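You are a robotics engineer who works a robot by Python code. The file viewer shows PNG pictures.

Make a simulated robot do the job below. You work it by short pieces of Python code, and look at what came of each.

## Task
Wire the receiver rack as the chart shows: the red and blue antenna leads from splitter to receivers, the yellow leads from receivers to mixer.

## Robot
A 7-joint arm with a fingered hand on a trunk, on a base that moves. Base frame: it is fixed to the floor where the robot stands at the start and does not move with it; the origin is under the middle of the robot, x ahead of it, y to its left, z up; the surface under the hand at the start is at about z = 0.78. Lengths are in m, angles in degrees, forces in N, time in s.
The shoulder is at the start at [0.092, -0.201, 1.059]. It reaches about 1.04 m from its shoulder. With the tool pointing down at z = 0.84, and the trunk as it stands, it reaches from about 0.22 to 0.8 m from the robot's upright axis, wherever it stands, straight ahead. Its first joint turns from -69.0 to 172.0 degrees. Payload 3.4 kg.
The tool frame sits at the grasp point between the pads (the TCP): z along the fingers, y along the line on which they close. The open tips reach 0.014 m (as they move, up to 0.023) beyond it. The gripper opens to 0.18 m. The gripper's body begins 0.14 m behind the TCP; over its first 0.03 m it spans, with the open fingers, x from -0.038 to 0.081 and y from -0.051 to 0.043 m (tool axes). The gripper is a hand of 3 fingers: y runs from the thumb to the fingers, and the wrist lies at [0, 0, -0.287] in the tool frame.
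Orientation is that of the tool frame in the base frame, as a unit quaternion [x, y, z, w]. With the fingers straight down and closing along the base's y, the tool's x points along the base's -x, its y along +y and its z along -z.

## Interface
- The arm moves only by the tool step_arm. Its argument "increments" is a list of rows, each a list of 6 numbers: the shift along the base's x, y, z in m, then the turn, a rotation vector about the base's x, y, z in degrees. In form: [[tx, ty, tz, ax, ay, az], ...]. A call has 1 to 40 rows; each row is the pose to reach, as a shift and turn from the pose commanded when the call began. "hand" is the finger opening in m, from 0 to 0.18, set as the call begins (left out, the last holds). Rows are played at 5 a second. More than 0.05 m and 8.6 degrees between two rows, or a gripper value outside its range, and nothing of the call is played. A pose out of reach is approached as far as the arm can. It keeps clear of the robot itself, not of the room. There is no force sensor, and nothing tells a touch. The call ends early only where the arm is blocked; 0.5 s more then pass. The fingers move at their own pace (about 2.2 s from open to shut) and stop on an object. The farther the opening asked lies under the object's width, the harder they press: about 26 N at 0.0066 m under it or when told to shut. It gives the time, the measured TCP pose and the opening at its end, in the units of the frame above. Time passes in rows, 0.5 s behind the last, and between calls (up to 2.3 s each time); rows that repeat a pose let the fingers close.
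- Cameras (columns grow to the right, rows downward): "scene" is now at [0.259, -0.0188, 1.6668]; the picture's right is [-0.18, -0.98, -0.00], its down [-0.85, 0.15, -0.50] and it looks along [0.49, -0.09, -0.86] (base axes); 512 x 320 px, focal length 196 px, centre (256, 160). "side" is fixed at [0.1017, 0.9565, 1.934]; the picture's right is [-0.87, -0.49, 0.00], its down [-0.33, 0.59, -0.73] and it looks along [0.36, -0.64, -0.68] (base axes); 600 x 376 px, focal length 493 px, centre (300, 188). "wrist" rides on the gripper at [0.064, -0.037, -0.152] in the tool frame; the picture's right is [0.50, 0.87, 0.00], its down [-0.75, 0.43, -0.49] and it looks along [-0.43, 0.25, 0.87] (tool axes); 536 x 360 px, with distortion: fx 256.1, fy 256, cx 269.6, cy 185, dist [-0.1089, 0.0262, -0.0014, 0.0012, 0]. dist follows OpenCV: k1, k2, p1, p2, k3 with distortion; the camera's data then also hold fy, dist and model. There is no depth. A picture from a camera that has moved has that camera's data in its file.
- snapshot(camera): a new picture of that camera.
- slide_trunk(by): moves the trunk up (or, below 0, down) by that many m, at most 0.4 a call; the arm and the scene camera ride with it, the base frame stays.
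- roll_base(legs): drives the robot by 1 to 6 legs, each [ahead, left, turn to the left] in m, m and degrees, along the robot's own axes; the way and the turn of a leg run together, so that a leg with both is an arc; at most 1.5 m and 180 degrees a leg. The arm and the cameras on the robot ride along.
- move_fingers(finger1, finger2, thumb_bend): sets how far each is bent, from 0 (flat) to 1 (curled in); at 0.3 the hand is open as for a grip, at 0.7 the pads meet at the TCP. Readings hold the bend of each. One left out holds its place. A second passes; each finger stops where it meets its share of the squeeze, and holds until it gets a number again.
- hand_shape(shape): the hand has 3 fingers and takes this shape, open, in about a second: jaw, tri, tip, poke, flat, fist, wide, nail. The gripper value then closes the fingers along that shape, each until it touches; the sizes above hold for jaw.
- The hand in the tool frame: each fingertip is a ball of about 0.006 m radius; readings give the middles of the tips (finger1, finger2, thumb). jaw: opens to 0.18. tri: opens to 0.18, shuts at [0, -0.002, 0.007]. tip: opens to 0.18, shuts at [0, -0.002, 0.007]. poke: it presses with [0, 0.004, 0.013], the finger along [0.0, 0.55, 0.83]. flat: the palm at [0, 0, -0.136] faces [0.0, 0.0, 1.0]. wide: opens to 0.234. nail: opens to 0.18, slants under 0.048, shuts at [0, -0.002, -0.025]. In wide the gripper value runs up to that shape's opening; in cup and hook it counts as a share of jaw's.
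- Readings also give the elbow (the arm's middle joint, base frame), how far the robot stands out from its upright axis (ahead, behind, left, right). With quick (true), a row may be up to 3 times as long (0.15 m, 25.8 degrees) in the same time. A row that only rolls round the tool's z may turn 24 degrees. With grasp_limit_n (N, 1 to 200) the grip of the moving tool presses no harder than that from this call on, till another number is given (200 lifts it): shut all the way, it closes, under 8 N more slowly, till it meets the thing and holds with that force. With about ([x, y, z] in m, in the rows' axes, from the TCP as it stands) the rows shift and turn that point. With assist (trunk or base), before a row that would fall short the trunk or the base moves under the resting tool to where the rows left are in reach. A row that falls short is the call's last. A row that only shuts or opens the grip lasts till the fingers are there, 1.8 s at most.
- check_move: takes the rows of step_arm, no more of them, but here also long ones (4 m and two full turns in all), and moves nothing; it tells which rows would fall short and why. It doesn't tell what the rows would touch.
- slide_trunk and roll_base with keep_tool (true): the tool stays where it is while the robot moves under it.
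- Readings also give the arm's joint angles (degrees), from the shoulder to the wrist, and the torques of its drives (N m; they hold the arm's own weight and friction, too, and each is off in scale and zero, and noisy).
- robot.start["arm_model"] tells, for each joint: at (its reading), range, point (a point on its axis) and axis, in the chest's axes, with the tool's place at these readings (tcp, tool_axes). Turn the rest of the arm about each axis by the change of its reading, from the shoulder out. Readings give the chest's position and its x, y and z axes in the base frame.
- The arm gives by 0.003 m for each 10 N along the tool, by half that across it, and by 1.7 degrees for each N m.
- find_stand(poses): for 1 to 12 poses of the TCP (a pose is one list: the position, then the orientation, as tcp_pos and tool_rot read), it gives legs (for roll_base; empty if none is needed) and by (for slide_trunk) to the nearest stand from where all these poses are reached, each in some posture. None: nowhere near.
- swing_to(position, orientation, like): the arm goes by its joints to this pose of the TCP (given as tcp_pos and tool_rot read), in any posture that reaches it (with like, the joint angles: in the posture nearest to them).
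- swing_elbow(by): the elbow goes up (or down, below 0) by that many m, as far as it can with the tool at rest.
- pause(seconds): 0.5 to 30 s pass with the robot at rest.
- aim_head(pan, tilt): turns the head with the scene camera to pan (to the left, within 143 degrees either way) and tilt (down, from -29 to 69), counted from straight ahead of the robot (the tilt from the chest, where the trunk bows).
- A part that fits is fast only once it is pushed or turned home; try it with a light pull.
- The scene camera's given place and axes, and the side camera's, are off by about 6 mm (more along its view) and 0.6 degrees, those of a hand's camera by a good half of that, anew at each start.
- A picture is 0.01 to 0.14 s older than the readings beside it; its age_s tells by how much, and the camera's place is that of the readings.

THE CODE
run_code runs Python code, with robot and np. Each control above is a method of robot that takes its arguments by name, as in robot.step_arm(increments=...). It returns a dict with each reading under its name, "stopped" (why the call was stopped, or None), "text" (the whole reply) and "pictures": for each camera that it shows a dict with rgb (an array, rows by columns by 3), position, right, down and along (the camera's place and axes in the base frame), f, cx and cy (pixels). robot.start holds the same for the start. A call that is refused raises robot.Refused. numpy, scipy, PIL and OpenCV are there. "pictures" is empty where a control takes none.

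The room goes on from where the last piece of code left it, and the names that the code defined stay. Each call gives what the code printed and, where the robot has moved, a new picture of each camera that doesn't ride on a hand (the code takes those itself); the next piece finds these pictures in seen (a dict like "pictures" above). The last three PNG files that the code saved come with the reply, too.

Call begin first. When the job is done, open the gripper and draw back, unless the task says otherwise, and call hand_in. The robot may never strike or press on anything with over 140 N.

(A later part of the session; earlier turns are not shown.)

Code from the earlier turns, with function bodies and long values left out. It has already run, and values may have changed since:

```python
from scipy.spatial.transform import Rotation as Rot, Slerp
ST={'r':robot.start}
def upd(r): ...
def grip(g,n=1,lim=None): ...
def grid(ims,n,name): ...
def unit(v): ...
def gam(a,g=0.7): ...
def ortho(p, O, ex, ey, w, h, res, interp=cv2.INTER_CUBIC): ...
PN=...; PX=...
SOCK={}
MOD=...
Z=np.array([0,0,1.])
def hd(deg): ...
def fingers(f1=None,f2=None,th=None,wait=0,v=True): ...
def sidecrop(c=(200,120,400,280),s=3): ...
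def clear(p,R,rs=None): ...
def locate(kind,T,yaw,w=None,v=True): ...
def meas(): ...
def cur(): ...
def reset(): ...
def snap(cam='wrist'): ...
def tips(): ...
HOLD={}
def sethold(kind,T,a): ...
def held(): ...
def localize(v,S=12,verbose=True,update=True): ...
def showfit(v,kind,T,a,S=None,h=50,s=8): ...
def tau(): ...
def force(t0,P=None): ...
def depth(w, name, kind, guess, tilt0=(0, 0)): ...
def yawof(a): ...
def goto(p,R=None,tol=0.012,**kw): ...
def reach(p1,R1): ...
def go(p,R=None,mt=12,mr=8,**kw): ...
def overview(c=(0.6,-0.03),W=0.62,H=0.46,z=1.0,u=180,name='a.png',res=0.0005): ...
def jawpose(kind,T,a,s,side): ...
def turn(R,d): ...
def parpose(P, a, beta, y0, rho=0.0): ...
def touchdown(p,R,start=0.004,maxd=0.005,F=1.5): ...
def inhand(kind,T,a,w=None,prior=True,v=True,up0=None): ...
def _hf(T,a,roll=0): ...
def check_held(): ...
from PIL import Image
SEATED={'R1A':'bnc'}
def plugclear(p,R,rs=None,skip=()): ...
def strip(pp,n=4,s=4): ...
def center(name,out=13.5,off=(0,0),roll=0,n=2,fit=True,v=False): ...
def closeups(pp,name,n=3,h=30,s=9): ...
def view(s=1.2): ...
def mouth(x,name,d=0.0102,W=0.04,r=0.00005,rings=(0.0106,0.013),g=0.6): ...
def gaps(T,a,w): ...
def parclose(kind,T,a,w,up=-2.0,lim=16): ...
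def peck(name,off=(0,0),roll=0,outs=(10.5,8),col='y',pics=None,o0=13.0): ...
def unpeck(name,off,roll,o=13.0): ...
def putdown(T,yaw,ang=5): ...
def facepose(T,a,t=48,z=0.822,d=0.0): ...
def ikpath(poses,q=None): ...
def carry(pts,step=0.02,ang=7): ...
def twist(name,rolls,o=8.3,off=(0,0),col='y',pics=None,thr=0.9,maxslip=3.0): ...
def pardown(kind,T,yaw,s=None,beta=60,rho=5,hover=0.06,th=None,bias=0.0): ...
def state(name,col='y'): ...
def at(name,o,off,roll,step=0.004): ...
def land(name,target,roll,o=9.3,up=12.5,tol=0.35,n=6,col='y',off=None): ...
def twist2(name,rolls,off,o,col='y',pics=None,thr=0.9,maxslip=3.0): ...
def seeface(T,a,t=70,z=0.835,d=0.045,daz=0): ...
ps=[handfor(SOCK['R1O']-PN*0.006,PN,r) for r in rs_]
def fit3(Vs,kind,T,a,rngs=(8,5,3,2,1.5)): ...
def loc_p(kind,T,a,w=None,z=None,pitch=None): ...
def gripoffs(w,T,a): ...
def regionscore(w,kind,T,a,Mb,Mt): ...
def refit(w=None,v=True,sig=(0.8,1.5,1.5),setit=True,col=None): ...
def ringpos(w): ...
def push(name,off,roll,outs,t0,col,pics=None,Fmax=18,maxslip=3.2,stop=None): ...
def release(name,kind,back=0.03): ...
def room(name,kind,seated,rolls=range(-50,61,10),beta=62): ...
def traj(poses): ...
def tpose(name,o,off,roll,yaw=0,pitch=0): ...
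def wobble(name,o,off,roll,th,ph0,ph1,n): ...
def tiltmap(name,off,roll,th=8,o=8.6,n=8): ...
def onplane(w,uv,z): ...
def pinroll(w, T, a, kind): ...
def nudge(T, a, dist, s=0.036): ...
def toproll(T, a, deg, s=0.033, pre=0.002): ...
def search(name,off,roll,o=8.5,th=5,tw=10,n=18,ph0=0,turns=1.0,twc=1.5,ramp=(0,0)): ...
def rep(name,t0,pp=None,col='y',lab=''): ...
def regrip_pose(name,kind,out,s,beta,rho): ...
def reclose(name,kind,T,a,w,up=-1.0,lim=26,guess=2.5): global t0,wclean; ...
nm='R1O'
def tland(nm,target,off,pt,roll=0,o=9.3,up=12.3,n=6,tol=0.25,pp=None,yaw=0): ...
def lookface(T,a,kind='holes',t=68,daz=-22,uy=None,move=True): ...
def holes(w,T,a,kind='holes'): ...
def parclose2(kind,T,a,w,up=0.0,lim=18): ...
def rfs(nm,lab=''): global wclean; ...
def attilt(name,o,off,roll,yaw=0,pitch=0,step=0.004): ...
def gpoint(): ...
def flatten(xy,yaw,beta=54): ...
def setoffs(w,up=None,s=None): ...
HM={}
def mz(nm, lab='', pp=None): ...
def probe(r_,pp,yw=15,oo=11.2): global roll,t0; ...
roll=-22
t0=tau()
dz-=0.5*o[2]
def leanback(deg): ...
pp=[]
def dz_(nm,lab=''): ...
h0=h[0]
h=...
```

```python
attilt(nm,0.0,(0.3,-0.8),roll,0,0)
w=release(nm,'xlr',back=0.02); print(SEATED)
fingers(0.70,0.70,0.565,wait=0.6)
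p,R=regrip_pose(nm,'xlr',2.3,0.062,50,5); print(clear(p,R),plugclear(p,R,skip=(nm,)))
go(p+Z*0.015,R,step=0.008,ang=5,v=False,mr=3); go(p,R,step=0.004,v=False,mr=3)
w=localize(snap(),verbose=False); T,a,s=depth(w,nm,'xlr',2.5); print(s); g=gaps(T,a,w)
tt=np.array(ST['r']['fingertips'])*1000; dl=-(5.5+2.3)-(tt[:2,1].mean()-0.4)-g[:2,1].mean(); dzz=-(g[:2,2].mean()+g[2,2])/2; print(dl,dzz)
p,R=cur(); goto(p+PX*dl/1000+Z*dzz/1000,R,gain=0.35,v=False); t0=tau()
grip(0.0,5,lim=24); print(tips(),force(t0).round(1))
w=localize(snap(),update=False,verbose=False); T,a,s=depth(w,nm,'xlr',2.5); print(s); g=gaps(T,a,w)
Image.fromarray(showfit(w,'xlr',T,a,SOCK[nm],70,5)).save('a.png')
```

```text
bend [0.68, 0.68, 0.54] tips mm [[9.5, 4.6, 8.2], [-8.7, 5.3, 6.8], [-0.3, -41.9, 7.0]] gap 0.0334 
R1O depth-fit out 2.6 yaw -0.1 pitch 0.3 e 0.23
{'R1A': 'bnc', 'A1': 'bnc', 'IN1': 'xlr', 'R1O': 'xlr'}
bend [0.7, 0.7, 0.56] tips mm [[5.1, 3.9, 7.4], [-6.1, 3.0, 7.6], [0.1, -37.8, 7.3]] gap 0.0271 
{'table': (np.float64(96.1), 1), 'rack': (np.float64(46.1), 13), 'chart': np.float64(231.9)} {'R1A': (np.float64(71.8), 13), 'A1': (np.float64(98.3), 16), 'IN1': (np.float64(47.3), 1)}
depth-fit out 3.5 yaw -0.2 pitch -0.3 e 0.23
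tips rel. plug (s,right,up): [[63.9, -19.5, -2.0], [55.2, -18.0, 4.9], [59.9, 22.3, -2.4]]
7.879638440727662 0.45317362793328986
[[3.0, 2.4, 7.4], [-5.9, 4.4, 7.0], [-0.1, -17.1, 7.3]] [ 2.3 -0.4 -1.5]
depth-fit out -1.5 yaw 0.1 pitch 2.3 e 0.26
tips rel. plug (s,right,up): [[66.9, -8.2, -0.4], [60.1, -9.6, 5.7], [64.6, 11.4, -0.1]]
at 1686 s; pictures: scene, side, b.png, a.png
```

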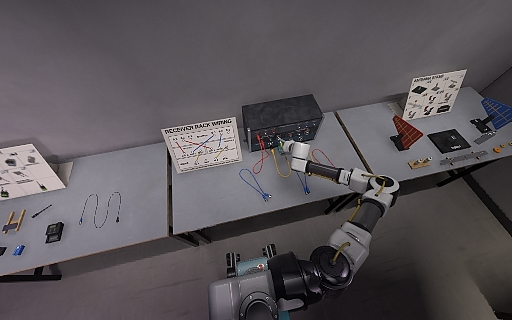

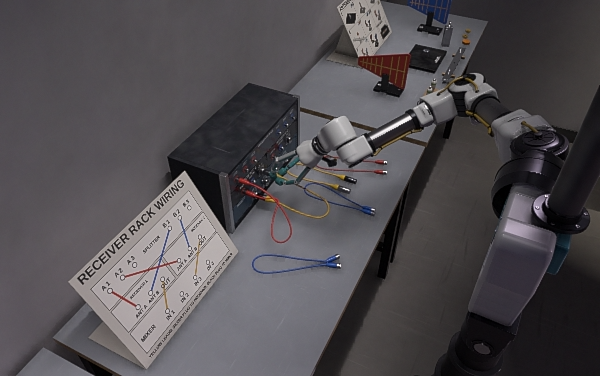

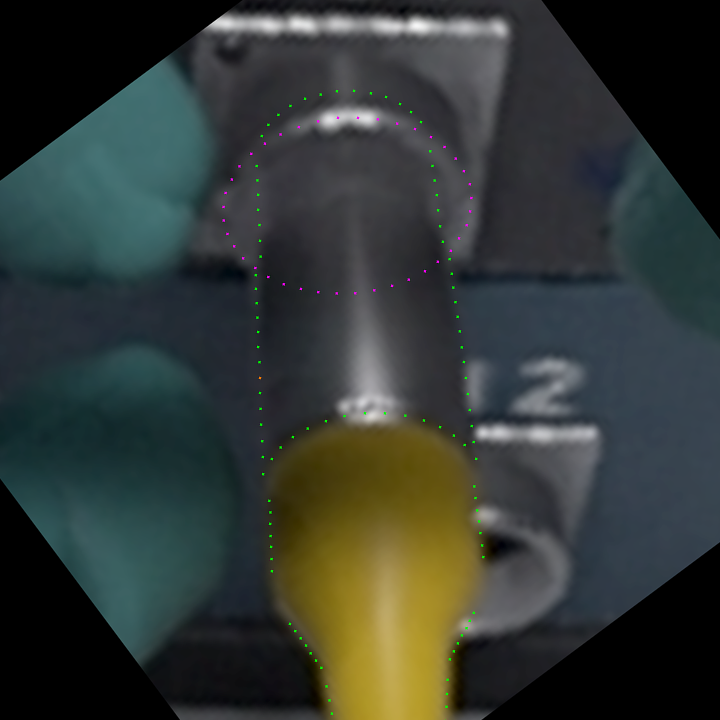

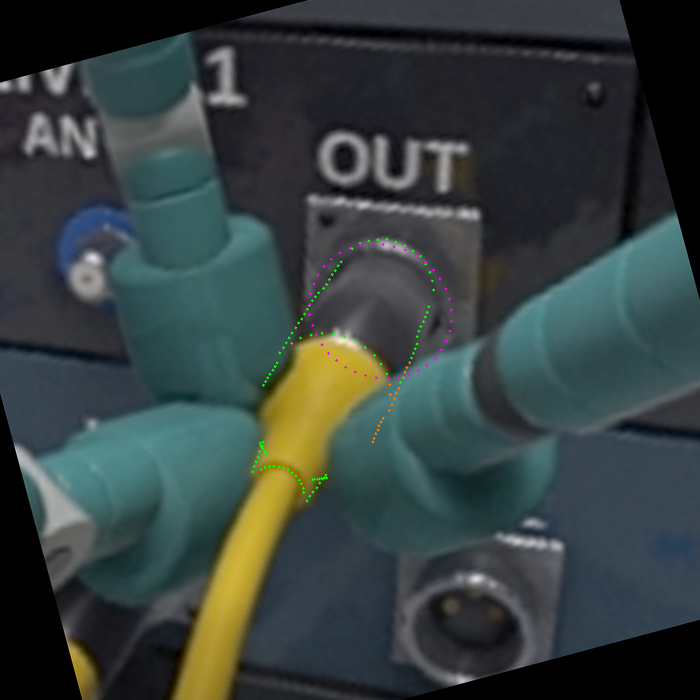

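```python
p0,R0=cur(); t0=tau(); w0=localize(snap(),update=False,verbose=False,S=20); ims=[]
def sideim(w): return gam(ortho(w,SOCK[nm]-PN*0.04+Z*0.004,PX,-PN,0.04,0.09,0.0002),0.7)
ims.append(sideim(w0))
for d in (4,8,12,15,18):
    goto(p0+PN*d/1000+Z*0.12*d/1000,R0,step=0.004,v=False,gain=0,tol=0.02); F=force(t0); w=localize(snap(),update=False,verbose=False,S=20); e=(w['tcp']-w0['tcp'])*1000
    print(d,'F',F.round(1),'hand moved %.1f %.1f %.1f'%(e@PN,e@PX,e[2]),tips()); ims.append(sideim(w))
    if F[0]>30 or e@PN>7: break
goto(p0+PN*(e@PN-1.5)/1000,R0,step=0.004,v=False,gain=0,tol=0.02); print(force(t0).round(1))
grid(ims,6,'a.png')
```

```text
4 F [ 4.8 -0.5  0. ] hand moved 1.3 0.0 0.5 [[0.5, 0.1, 5.9], [-3.3, 5.0, 6.7], [-0.6, -15.2, 5.0]]
8 F [12.2  0.1 -1.1] hand moved 1.5 -0.2 0.2 [[0.5, 0.1, 5.9], [3.3, 9.6, 6.5], [-0.6, -15.2, 5.0]]
12 F [19.9 -0.  -0.9] hand moved 1.9 -0.2 0.4 [[0.5, 0.1, 5.9], [3.2, 9.6, 4.6], [-0.6, -15.2, 5.0]]
15 F [27.5  0.3 -2. ] hand moved 2.3 -0.1 0.2 [[0.8, 0.9, 5.1], [3.2, 9.6, 4.6], [-0.6, -15.2, 5.0]]
18 F [32.9  0.3 -1.6] hand moved 2.6 0.0 0.0 [[0.8, 0.9, 5.1], [3.2, 9.6, 4.6], [-0.6, -15.2, 5.0]]
[-0.3 -1.   0.6]
at 1690 s; pictures: scene, side, a.png
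```

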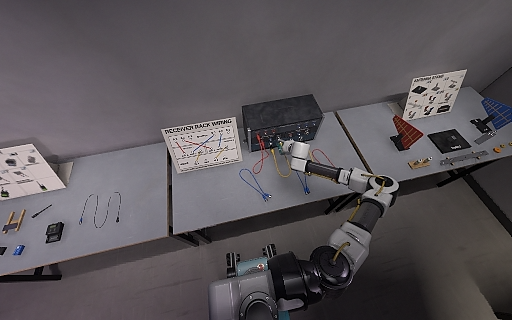

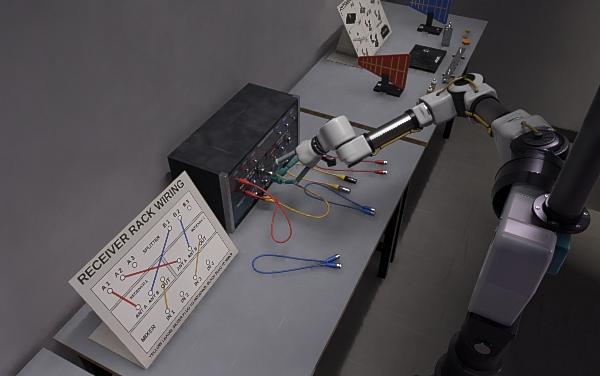

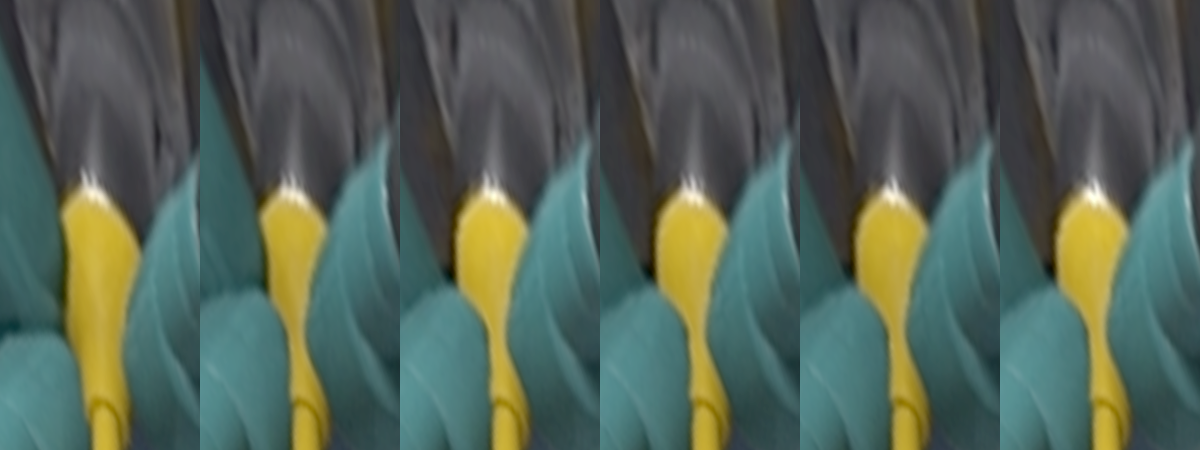

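```python
fingers(0.68,0.68,0.56,wait=0.5); p,R=cur(); goto(p-R.apply([0,0,1])*0.012+Z*0.025,R,step=0.006,v=False)
w=localize(snap(),verbose=False); print(depth(w,'R1O','xlr',2.5)[2]); print(depth(w,'IN1','xlr',2.5)[2])
p,R=cur(); goto(p+np.array([-0.05,-0.03,0.05]),R,step=0.015,v=False)
w=overview((0.58,-0.1),0.7,0.46,z=1.02)
Image.fromarray(sidecrop((200,120,400,280),5)).save('b.png')
```

```text
bend [0.69, 0.68, 0.56] tips mm [[8.0, 3.9, 7.8], [-8.9, 6.0, 7.3], [-0.6, -35.1, 6.3]] gap 0.0248 
depth-fit out 2.8 yaw -0.2 pitch -0.0 e 0.25
depth-fit out 1.3 yaw -0.8 pitch 1.5 e 0.27
at 1700 s; pictures: scene, side, a.png, b.png
```

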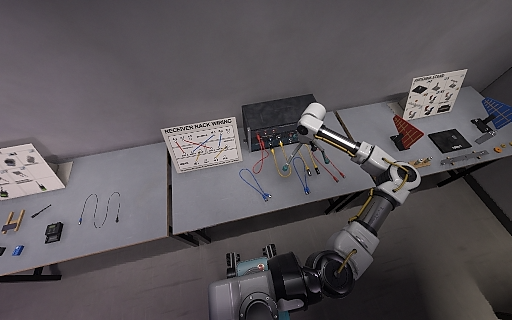

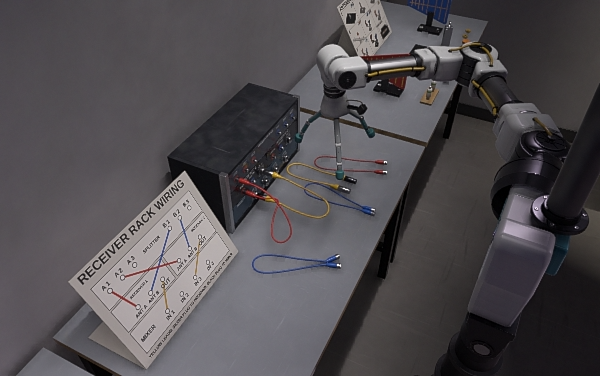

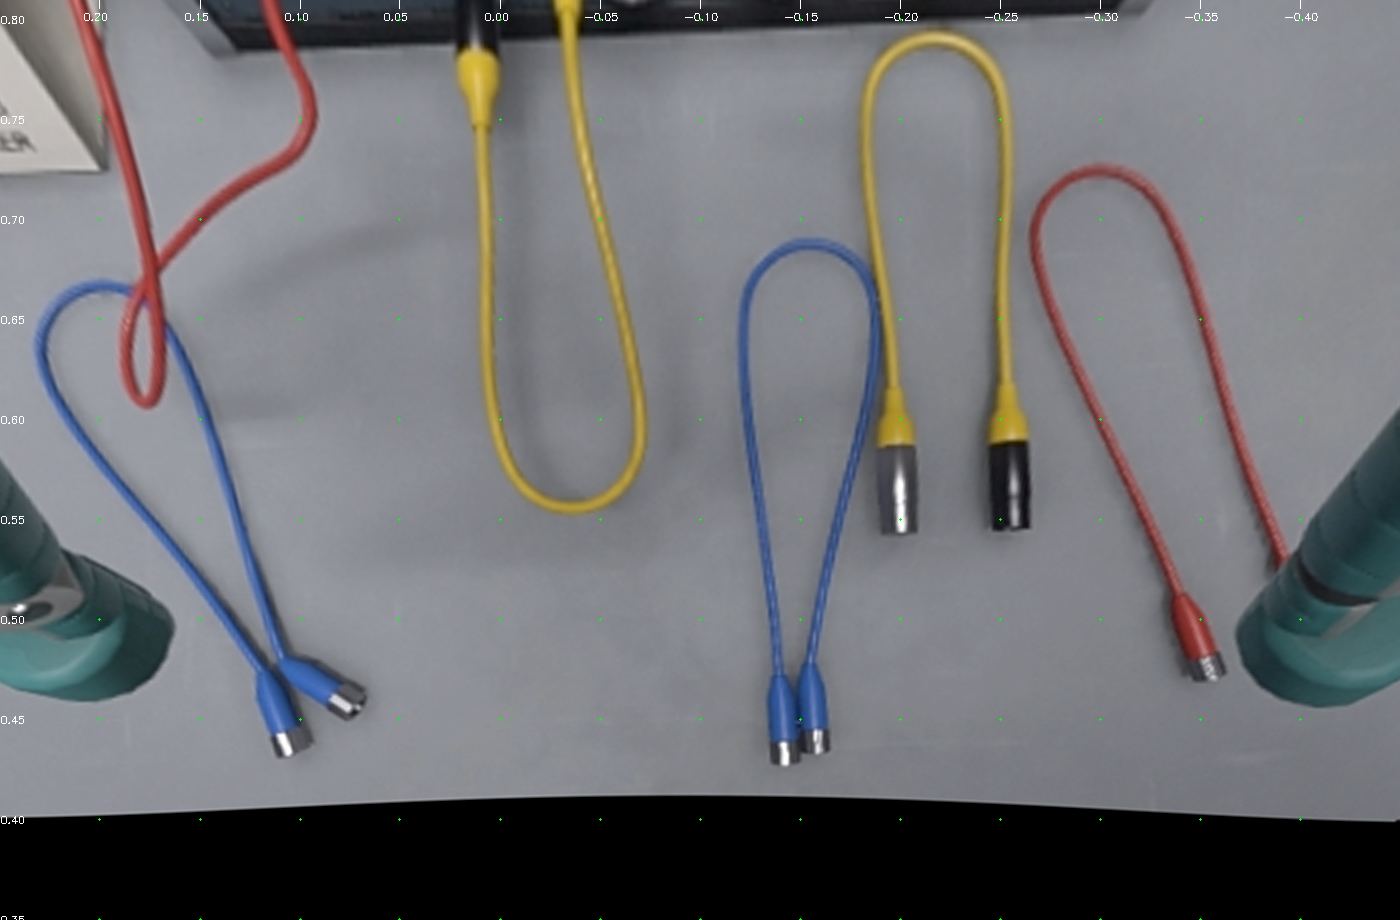

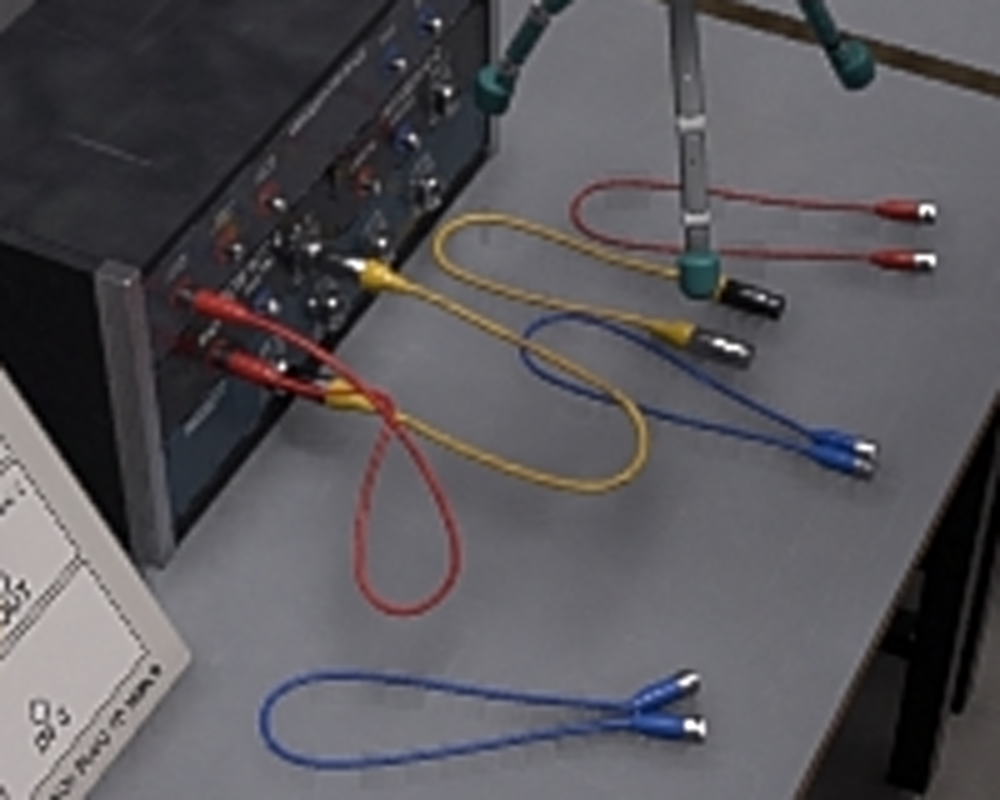

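```python
grip(0.03,4,lim=20)
p,R=parpose(np.array([0.66,-0.12,0.96]),PN,55,0.012,5); go(p,R,v=False)
w=localize(snap()); print(cur()[0]-meas()[0])
r=upd(robot.roll_base(legs=[[0,-0.125,0]])); reset(); print({k:r[k] for k in r if 'base' in k or 'chest' in k})
w=localize(snap(),S=25); w=localize(snap()); print(cur()[0]-meas()[0],r['joint angles'])
Image.fromarray(view(1.5)).save('a.png')
```

```text
labels 22 dp [ 0.7  0.2 -0.4] dr [-0.16 -0.05 -0.06] rms 0.04
[0.0012 0.0003 0.0006]
{'chest position': [0.0301, 0.1142, 1.2964], 'chest axes': [[0.9999, 0.0027, -0.0165], [-0.0026, 1.0, 0.0072], [0.0166, -0.0072, 0.9998]]}
labels 22 dp [-0.2 -4.5 -1. ] dr [0.19 0.09 0.02] rms 0.04
labels 23 dp [ 0.1 -0.1 -0.1] dr [ 0.01 -0.01  0.03] rms 0.04
[-0.0001 -0.0046 -0.0011] [78.1, 73.3, -94.8, 119.3, 50.2, -51.8, -31.1]
at 1707 s; pictures: scene, side, a.png
```

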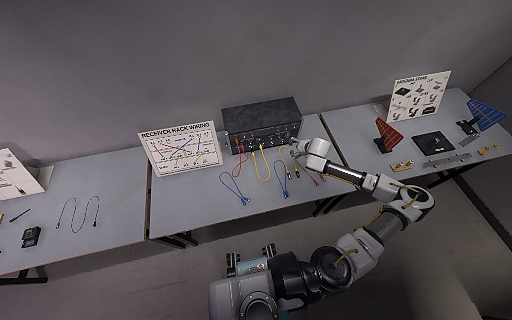

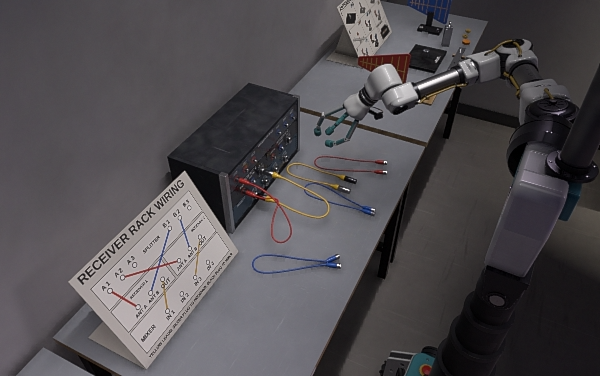

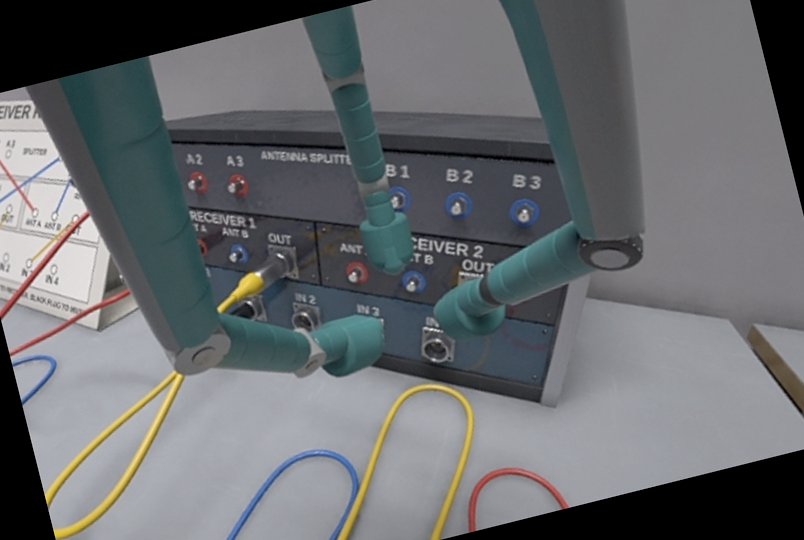

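```python
Tb=np.array([0.544,-0.254,0.7895]); Ts=np.array([0.541,-0.1975,0.7895]); ab=hd(-178)
p,R=seeface((Tb+Ts)/2,ab,t=65,daz=0); print(clear(p,R),reach(p+Z*0.06,R))
grip(0.1,3); go(p+Z*0.06,R,v=False); w=localize(snap()); go(p,R,v=False,step=0.015); w=localize(snap())
Tb,ab,rb,im1=lookface(Tb,ab,'pins',move=False); Ts,as_,rs_,im2=lookface(Ts,hd(-178),'holes',move=False); print(pinroll(w,Tb,ab,'pins'),pinroll(w,Ts,as_,'holes'))
grid([im1,im2],2,'a.png')
fingers(0.705,0.705,0.575,wait=0.3)
ps=[parpose(np.array([0.578,-0.253,z]),hd(y),b,0.014,5) for y,z,b in ((-45,0.88,65),(-90,0.88,65),(-135,0.87,62),(-178,0.85,60),(-178,0.79,60))]
for x in ikpath(ps): print(x)
print([clear(*x) for x in ps])
```

```text
{'table': (np.float64(36.5), 23), 'rack': (np.float64(267.8), 13), 'chart': np.float64(470.1)} None
labels 18 dp [0.5 0.6 0.3] dr [ 0.08 -0.07  0.09] rms 0.07
labels 8 dp [-0.  -0.2 -0. ] dr [ 0.04  0.02 -0.06] rms 0.05
tip [ 0.5463 -0.2539  0.7895] yaw -177.9 e 0.10 roll 6 (score 21.4, off -0.2 0.4)
tip [ 0.5439 -0.1977  0.7895] yaw -177.7 e 0.26 roll 0 (score 44.5, off -0.2 -0.2)
2 -2
Traceback (most recent call last):
  File "code264", line 6, in <module>
    fingers(0.705,0.705,0.575,wait=0.3)
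    ~~~~~~~^^^^^^^^^^^^^^^^^^^^^^^^^^^^
  File "code23", line 17, in fingers
    if wait: r=upd(robot.pause(seconds=wait))
                   ~~~~~~~~~~~^^^^^^^^^^^^^^
Refused: 0.3 is not a number from 0.5 to 30
at 1716 s; pictures: scene, side, a.png
```

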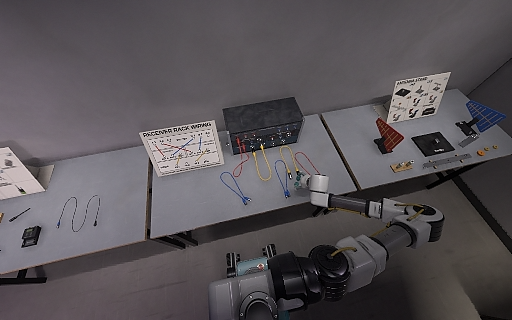

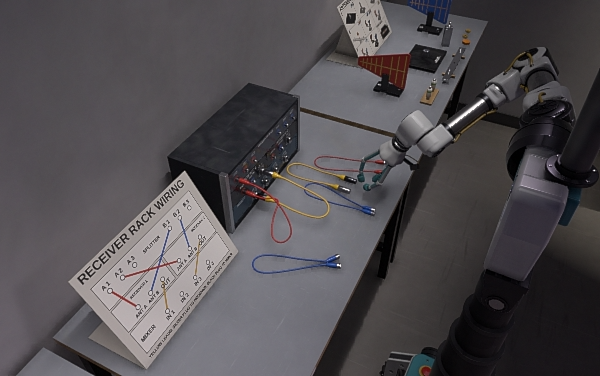

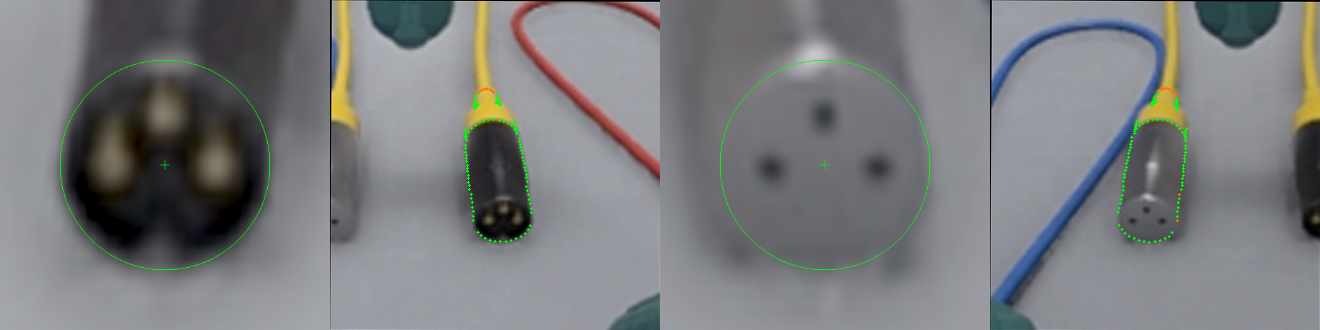

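```python
upd(robot.pause(seconds=0.5))
ps=[parpose(np.array([0.578,-0.253,z]),hd(y),b,0.014,5) for y,z,b in ((-45,0.88,65),(-90,0.88,65),(-135,0.87,62),(-178,0.85,60),(-178,0.79,60))]
for x in ikpath(ps): print(x)
for x in ps: print(clear(*x))
room('IN3','xlr',['R1A','A1','IN1','R1O'],beta=62); room('IN3','xlr',['R1A','A1','IN1','R1O'],beta=75)
```

```text
([69.0, 65.0, -93.0, 120.0, 44.0, -77.0, 20.0], np.float64(0.0))
([69.0, 52.0, -88.0, 105.0, 55.0, -98.0, 56.0], np.float64(0.0))
([69.0, 40.0, -81.0, 80.0, 67.0, -109.0, 86.0], np.float64(0.0))
([68.0, 33.0, -74.0, 53.0, 77.0, -112.0, 109.0], np.float64(0.0))
([66.0, 27.0, -76.0, 41.0, 75.0, -105.0, 103.0], np.float64(0.0))
{'table': (np.float64(90.0), 1), 'rack': (np.float64(191.6), 17), 'chart': np.float64(442.1)}
{'table': (np.float64(90.0), 1), 'rack': (np.float64(176.0), 33), 'chart': np.float64(400.2)}
{'table': (np.float64(79.4), 1), 'rack': (np.float64(108.2), 36), 'chart': np.float64(346.2)}
{'table': (np.float64(58.9), 1), 'rack': (np.float64(54.4), 36), 'chart': np.float64(407.0)}
{'table': (np.float64(-1.1), 1), 'rack': (np.float64(17.2), 36), 'chart': np.float64(396.1)}
IN3 after ['R1A', 'A1', 'IN1', 'R1O'] -50:1 -40:-11 -30:-6 -20:8 -10:24 0:34 10:36 20:32 30:29 40:26 50:22 60:18
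IN3 after ['R1A', 'A1', 'IN1', 'R1O'] -50:-3 -40:-11 -30:-6 -20:8 -10:23 0:36 10:36 20:33 30:29 40:26 50:22 60:18
at 1716 s; pictures: scene, side
```

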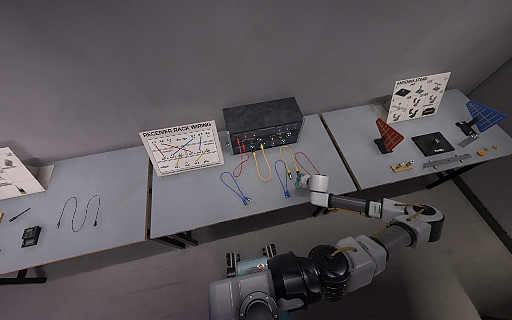

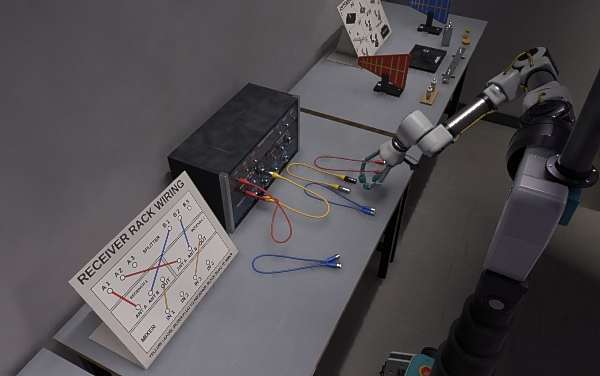

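```python
p,R=cur(); goto(p+Z*0.04,R,step=0.015,v=False)
for y,z,b in ((-45,0.88,65),(-90,0.88,65),(-135,0.87,64)):
    go(*parpose(np.array([0.58,-0.253,z]),hd(y),b,0.014,5),v=False)
    if y==-45: localize(snap())
T,a,w=pardown('xlr',Tb,-178,s=0.036,beta=63,hover=0.06,th=0.588)
Image.fromarray(showfit(w,'xlr',T,a,None,80,4)).save('a.png'); print(ST['r']['joint angles'])
```

```text
labels 9 dp [-0.1 -0.8 -0.2] dr [-0.11  0.13 -0.2 ] rms 0.04
bend [0.7, 0.7, 0.58] tips mm [[6.1, 2.1, 8.1], [-5.2, 3.8, 7.5], [-0.8, -33.6, 8.2]] gap 0.0224 
xlr tip [ 0.5463 -0.2554  0.7895] yaw -178.0 e 0.15
xlr tip [ 0.5459 -0.2564  0.7895] yaw -178.0 e 0.20
touch at dz 0.0 F -1.6 [False False  True] [[6.1, 2.1, 8.1], [-5.2, 3.8, 7.5], [0.1, -32.0, 6.9]]
xlr tip [ 0.5445 -0.257   0.7895] yaw -177.6 e 0.26
tips rel. plug (s,right,up): [[42.3, -18.4, 0.2], [32.4, -18.3, 5.0], [37.7, 17.2, 0.1]]
[67.3, 33.3, -81.9, 52.6, 81.0, -101.2, 109.2]
at 1734 s; pictures: scene, side, a.png
```

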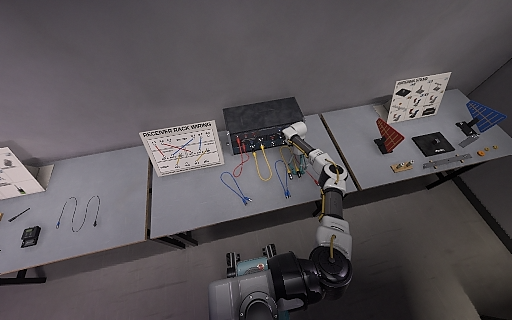

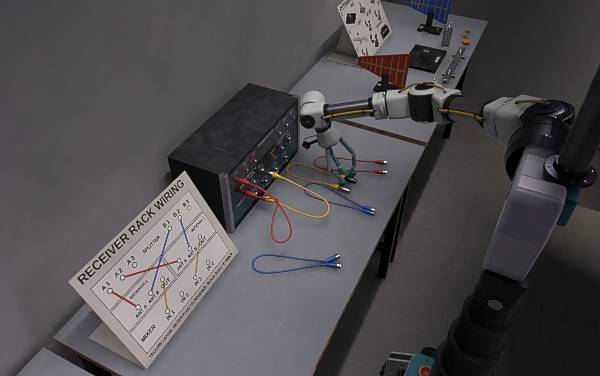

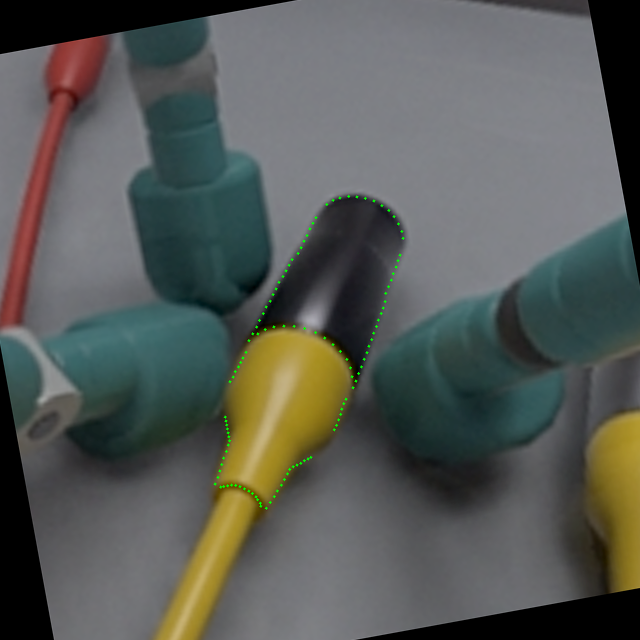

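```python
def parclose3(kind,T,a,w,up=-0.7,lim=22,s=None,n=3):
    for i in range(n):
        g=gaps(T,a,w); rt=unit(np.cross(a,Z)); tt=np.array(ST['r']['fingertips'])*1000
        want=-(MOD[kind]['R']+2.3)-(tt[:2,1].mean()-0.9)
        dl=want-g[:2,1].mean(); dz=-up-(g[:2,2].mean()+g[2,2])/2; ds=0 if s is None else (g[:2,0].mean()+g[2,0])/2-s
        if abs(dl)<0.6 and abs(dz)<0.6 and abs(ds)<1.3: break
        k=1 if i==0 else 0.8
        print('shift right %.1f up %.1f fwd %.1f'%(dl,dz,ds)); p,R=cur(); goto(p+k*(rt*dl+Z*np.clip(dz,-1.5,3)+a*ds)/1000,R,gain=0.0,v=False)
        T,a,w=locate(kind,T,yawof(a),v=False)
    else: gaps(T,a,w)
    grip(0.0,5,lim=lim); print(tips()); HOLD['kind']=kind; HOLD['up0']=up
    T2,a2,w2=locate(kind,T,yawof(a)); print('moved right %.1f'%((T2-a2*0.03-T+a*0.03)@rt*1000)); gaps(T2,a2,w2)
    sethold(kind,T2,a2); HOLD['u']=cur()[1].inv().apply(Z); print('hold table',(HOLD['T']*1000).round(1),HOLD['a'].round(3),'offs',gripoffs(w2,T2,a2).round(1)); HM.clear()
    p,R=cur(); goto(p+Z*0.015,R,step=0.005,v=False)
    return refit(sig=(0.5,0.25,0.4))
T,a,w=parclose3('xlr',T,a,w,up=-0.9,lim=22,s=35.5)
Image.fromarray(showfit(w,'xlr',T,a,None,80,4)).save('a.png')
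```

```text
tips rel. plug (s,right,up): [[42.3, -18.4, 0.2], [32.4, -18.3, 5.0], [37.7, 17.2, 0.1]]
shift right 3.8 up -0.4 fwd 2.1
tips rel. plug (s,right,up): [[39.7, -16.0, -0.2], [29.8, -15.9, 4.6], [35.1, 19.6, -0.4]]
shift right 1.4 up -0.0 fwd -0.6
tips rel. plug (s,right,up): [[39.4, -15.6, -0.2], [29.5, -15.5, 4.6], [34.8, 20.0, -0.4]]
shift right 1.0 up -0.0 fwd -0.9
tips rel. plug (s,right,up): [[40.6, -15.1, -0.2], [30.7, -15.0, 4.6], [36.0, 20.5, -0.4]]
[[2.8, 0.5, 7.8], [-3.5, 2.1, 8.1], [0.5, -22.9, 6.6]]
xlr tip [ 0.5452 -0.2539  0.7895] yaw -180.1 e 0.41
moved right -0.8
tips rel. plug (s,right,up): [[38.3, -11.0, 0.4], [32.6, -12.5, 3.2], [35.9, 12.5, 0.5]]
hold table [-31.2 -11.9  24.4] [-0.892 -0.037  0.451] offs [-0.3 -1.2 35.7]
refit lat -0.3 up -1.2 s 35.5 dyaw -0.3 dpitch -1.0 | edge-vs-region 2.4 [-30.7 -11.7  24.9] [-0.884 -0.033  0.466]
at 1739 s; pictures: scene, side, a.png
```

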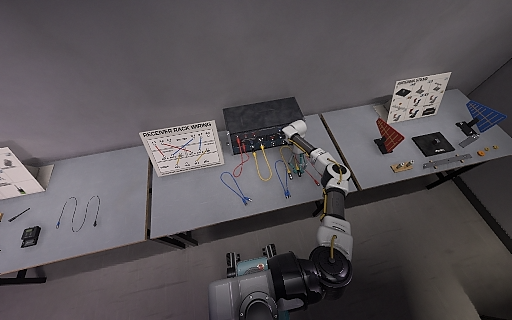

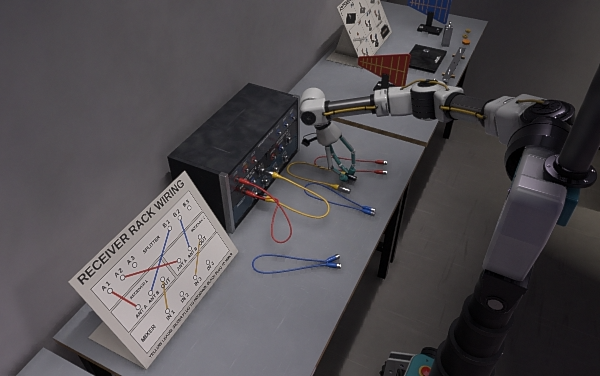

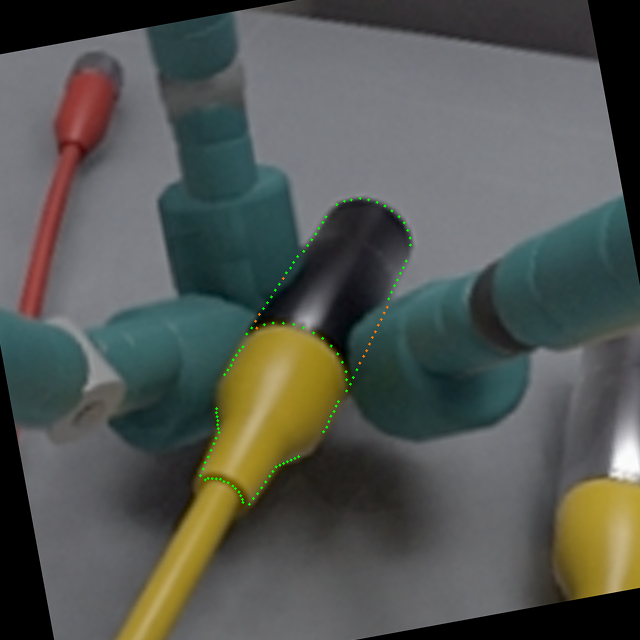

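```python
ims=[]
def sc(): return sidecrop((250,130,410,250),4)
carry([((0.61,-0.255,0.84),-178)]); ims.append(sc())
carry([((0.62,-0.285,0.85),-135)]); ims.append(sc())
carry([((0.655,-0.295,0.86),-90)]); ims.append(sc()); refit(sig=(0.5,0.3,0.5))
grid(ims,3,'a.png'); Image.fromarray(view(1.4)).save('b.png')
```

```text
refit lat -0.2 up -1.2 s 35.5 dyaw 1.1 dpitch -0.0 | edge-vs-region 0.6 [-30.8 -12.5  24.9] [-0.884 -0.052  0.465]
at 1744 s; pictures: scene, side, a.png, b.png
```

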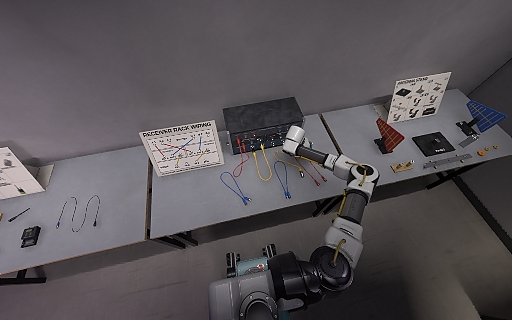

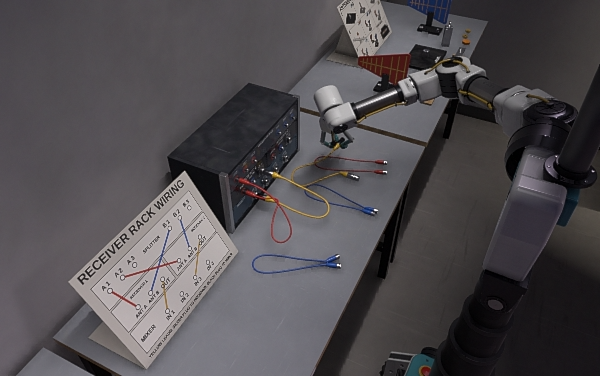

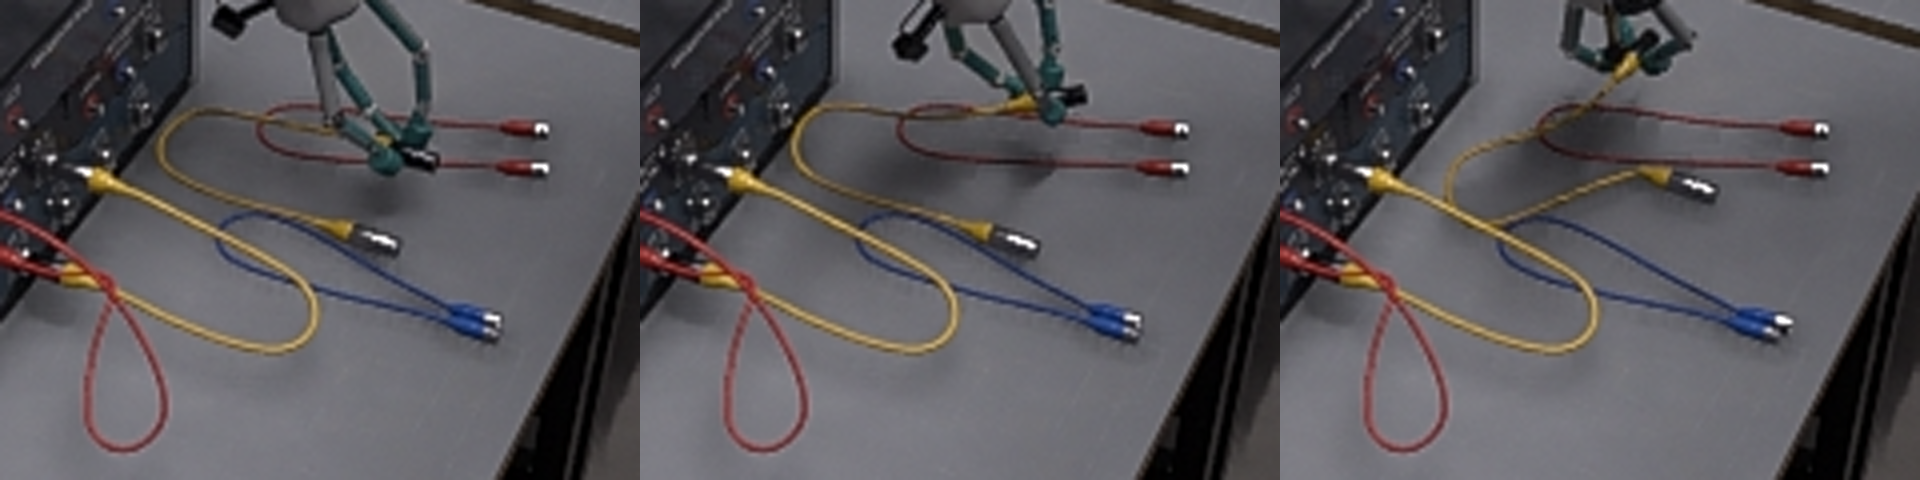

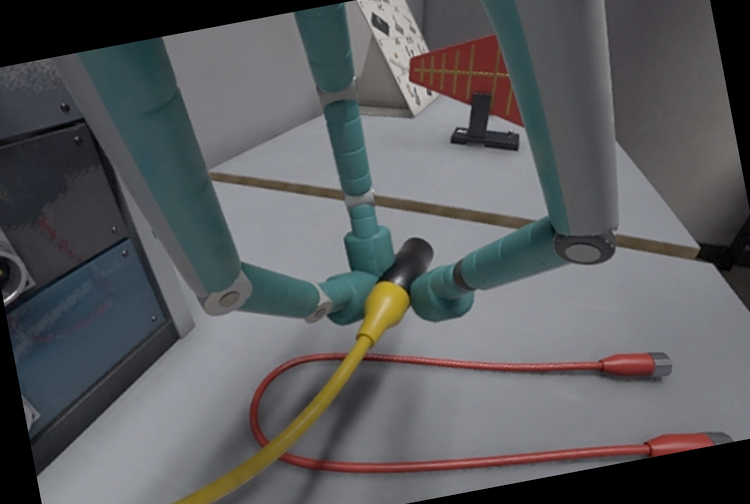

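```python
ims=[]
carry([((0.675,-0.27,0.865),-45)]); ims.append(sc())
carry([((0.685,-0.22,0.86),0)]); ims.append(sc()); w=localize(snap()); refit(w,sig=(0.5,0.3,0.5))
carry([((0.69,-0.155,0.835),10)]); ims.append(sc()); w=localize(snap()); T,a,w=refit(w,sig=(0.5,0.3,0.5))
grid(ims,3,'a.png'); Image.fromarray(view(1.4)).save('b.png')
```

```text
labels 11 dp [ 1.   0.7 -0.1] dr [ 0.01  0.01 -0.1 ] rms 0.04
refit lat -0.5 up -1.3 s 35.3 dyaw 0.4 dpitch -0.4 | edge-vs-region 0.6 [-30.6 -12.8  25. ] [-0.88  -0.059  0.471]
labels 15 dp [-0.7  0.2 -0.2] dr [0.03 0.04 0.13] rms 0.05
refit lat -0.4 up -1.3 s 34.9 dyaw -0.5 dpitch -3.7 | edge-vs-region 1.2 [-29.  -12.8  26.8] [-0.848 -0.056  0.527]
at 1749 s; pictures: scene, side, a.png, b.png
```

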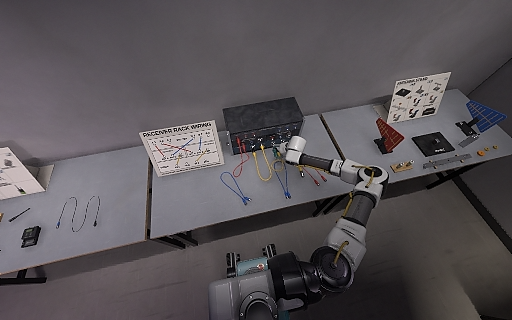

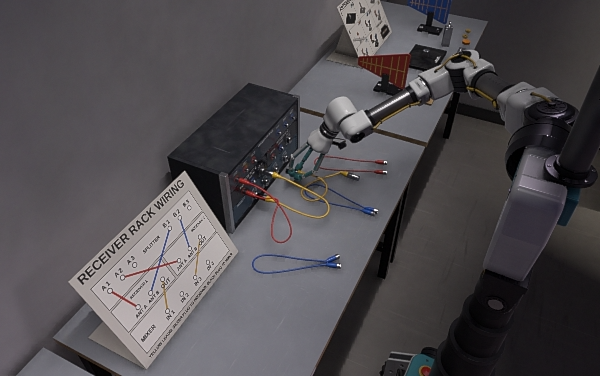

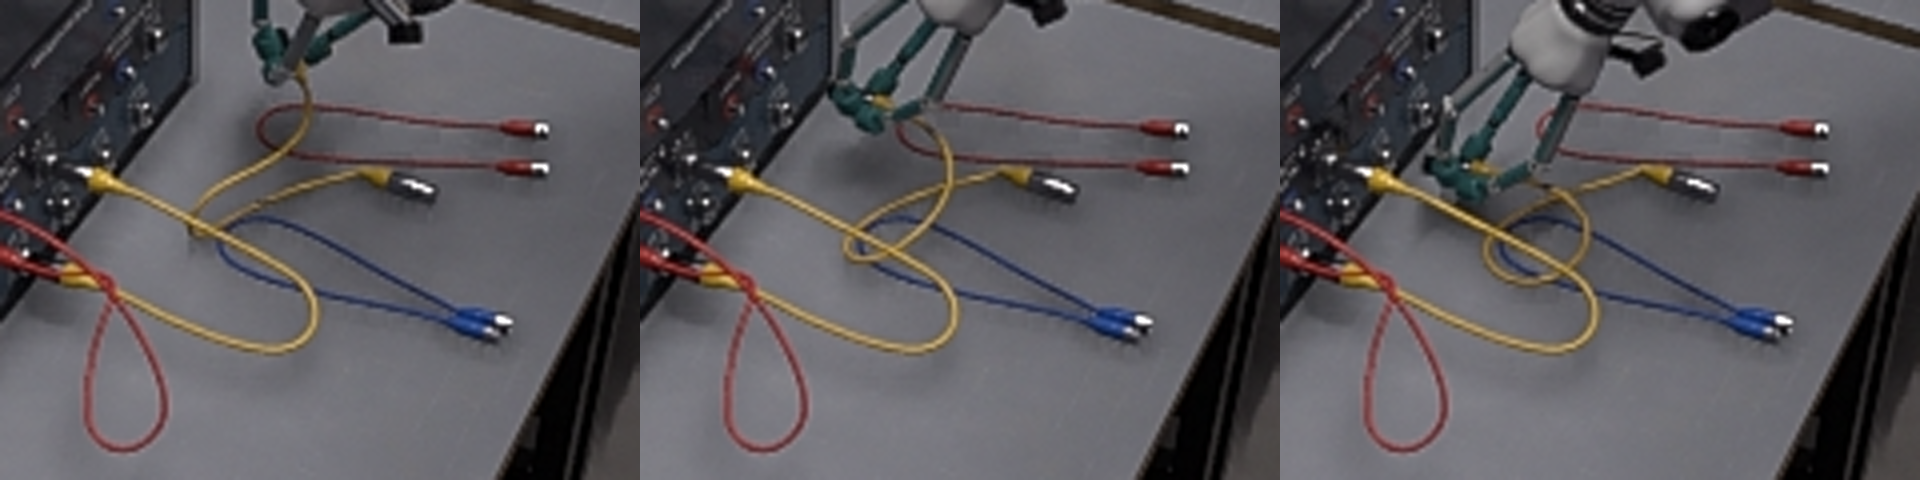

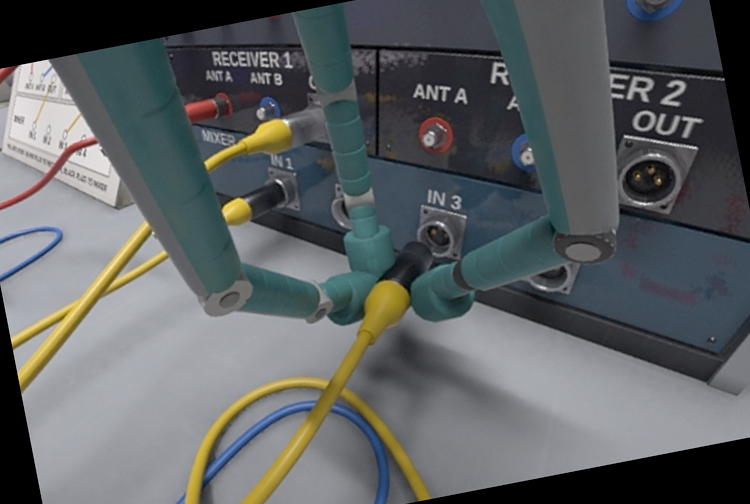

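```python
def hook(nm,roll,yw=12,z0=0.0):
    global t0
    attilt(nm,22,(-1.5,z0),roll,yw,0,step=0.008); w=localize(snap(),verbose=False); T,a,w=refit(w,sig=(0.5,0.2,0.4))
    attilt(nm,14.5,(-1.5,z0),roll,yw,0); w=localize(snap(),verbose=False); T,a,w=refit(w,sig=(0.5,0.2,0.4)); HM.clear(); ims=[showfit(w,'xlr',T,a,SOCK[nm],50,4)]
    attilt(nm,12.8,(-1.5,z0),roll,yw,0); t0=tau(); pp=[]; o,h,F=mz(nm,'12.8'); dz=z0-0.7*(o[2]-z0)
    attilt(nm,10.9,(-1.0,dz),roll,yw,0); o,h,F=mz(nm,'10.9',pp); dz-=0.5*(h[2]-z0)
    attilt(nm,10.8,(1.2,dz),roll,yw,0); o,h,F=mz(nm,'press',pp)
    attilt(nm,9.3,(1.2,dz),roll,yw,0); o,h,F=mz(nm,'9.3',pp)
    grid(ims+[mouth(x,nm,r=0.0001) for x in pp],4,'a.png'); return dz
nm='IN3'; roll=-2; dz=hook(nm,roll)
```

```text
refit lat -0.3 up -1.2 s 34.9 dyaw 0.0 dpitch -0.8 | edge-vs-region 0.8 [-28.7 -12.9  27.2] [-0.84  -0.057  0.54 ]
refit lat -0.3 up -1.2 s 35.0 dyaw 0.2 dpitch 0.5 | edge-vs-region 1.0 [-29.  -13.   26.9] [-0.844 -0.06   0.532]
12.8 tip [12.9 -2.3 -0.1] hand [12.9 -2.3 -0.1] pitch -0.1 yaw 11.9 F [0. 0. 0.] grip [-0.3 -1.1 35. ] beta 58
10.9 tip [11.  -1.   0.2] hand [10.9 -1.   0.1] pitch 0.1 yaw 11.8 F [ 3.  -0.1 -1.9] grip [-0.4 -1.3 35. ] beta 58
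press tip [11.4 -0.5  0.3] hand [10.8  0.5 -0. ] pitch 0.3 yaw 13.7 F [ 2.3  0.5 -1.7] grip [-0.2 -1.4 34.9] beta 58
9.3 tip [11.  -0.7  0.2] hand [10.3  0.5  0.1] pitch 0.1 yaw 13.9 F [ 2.8  1.  -0.8] grip [-0.3 -1.4 34.7] beta 58
at 1754 s; pictures: scene, side, a.png
```

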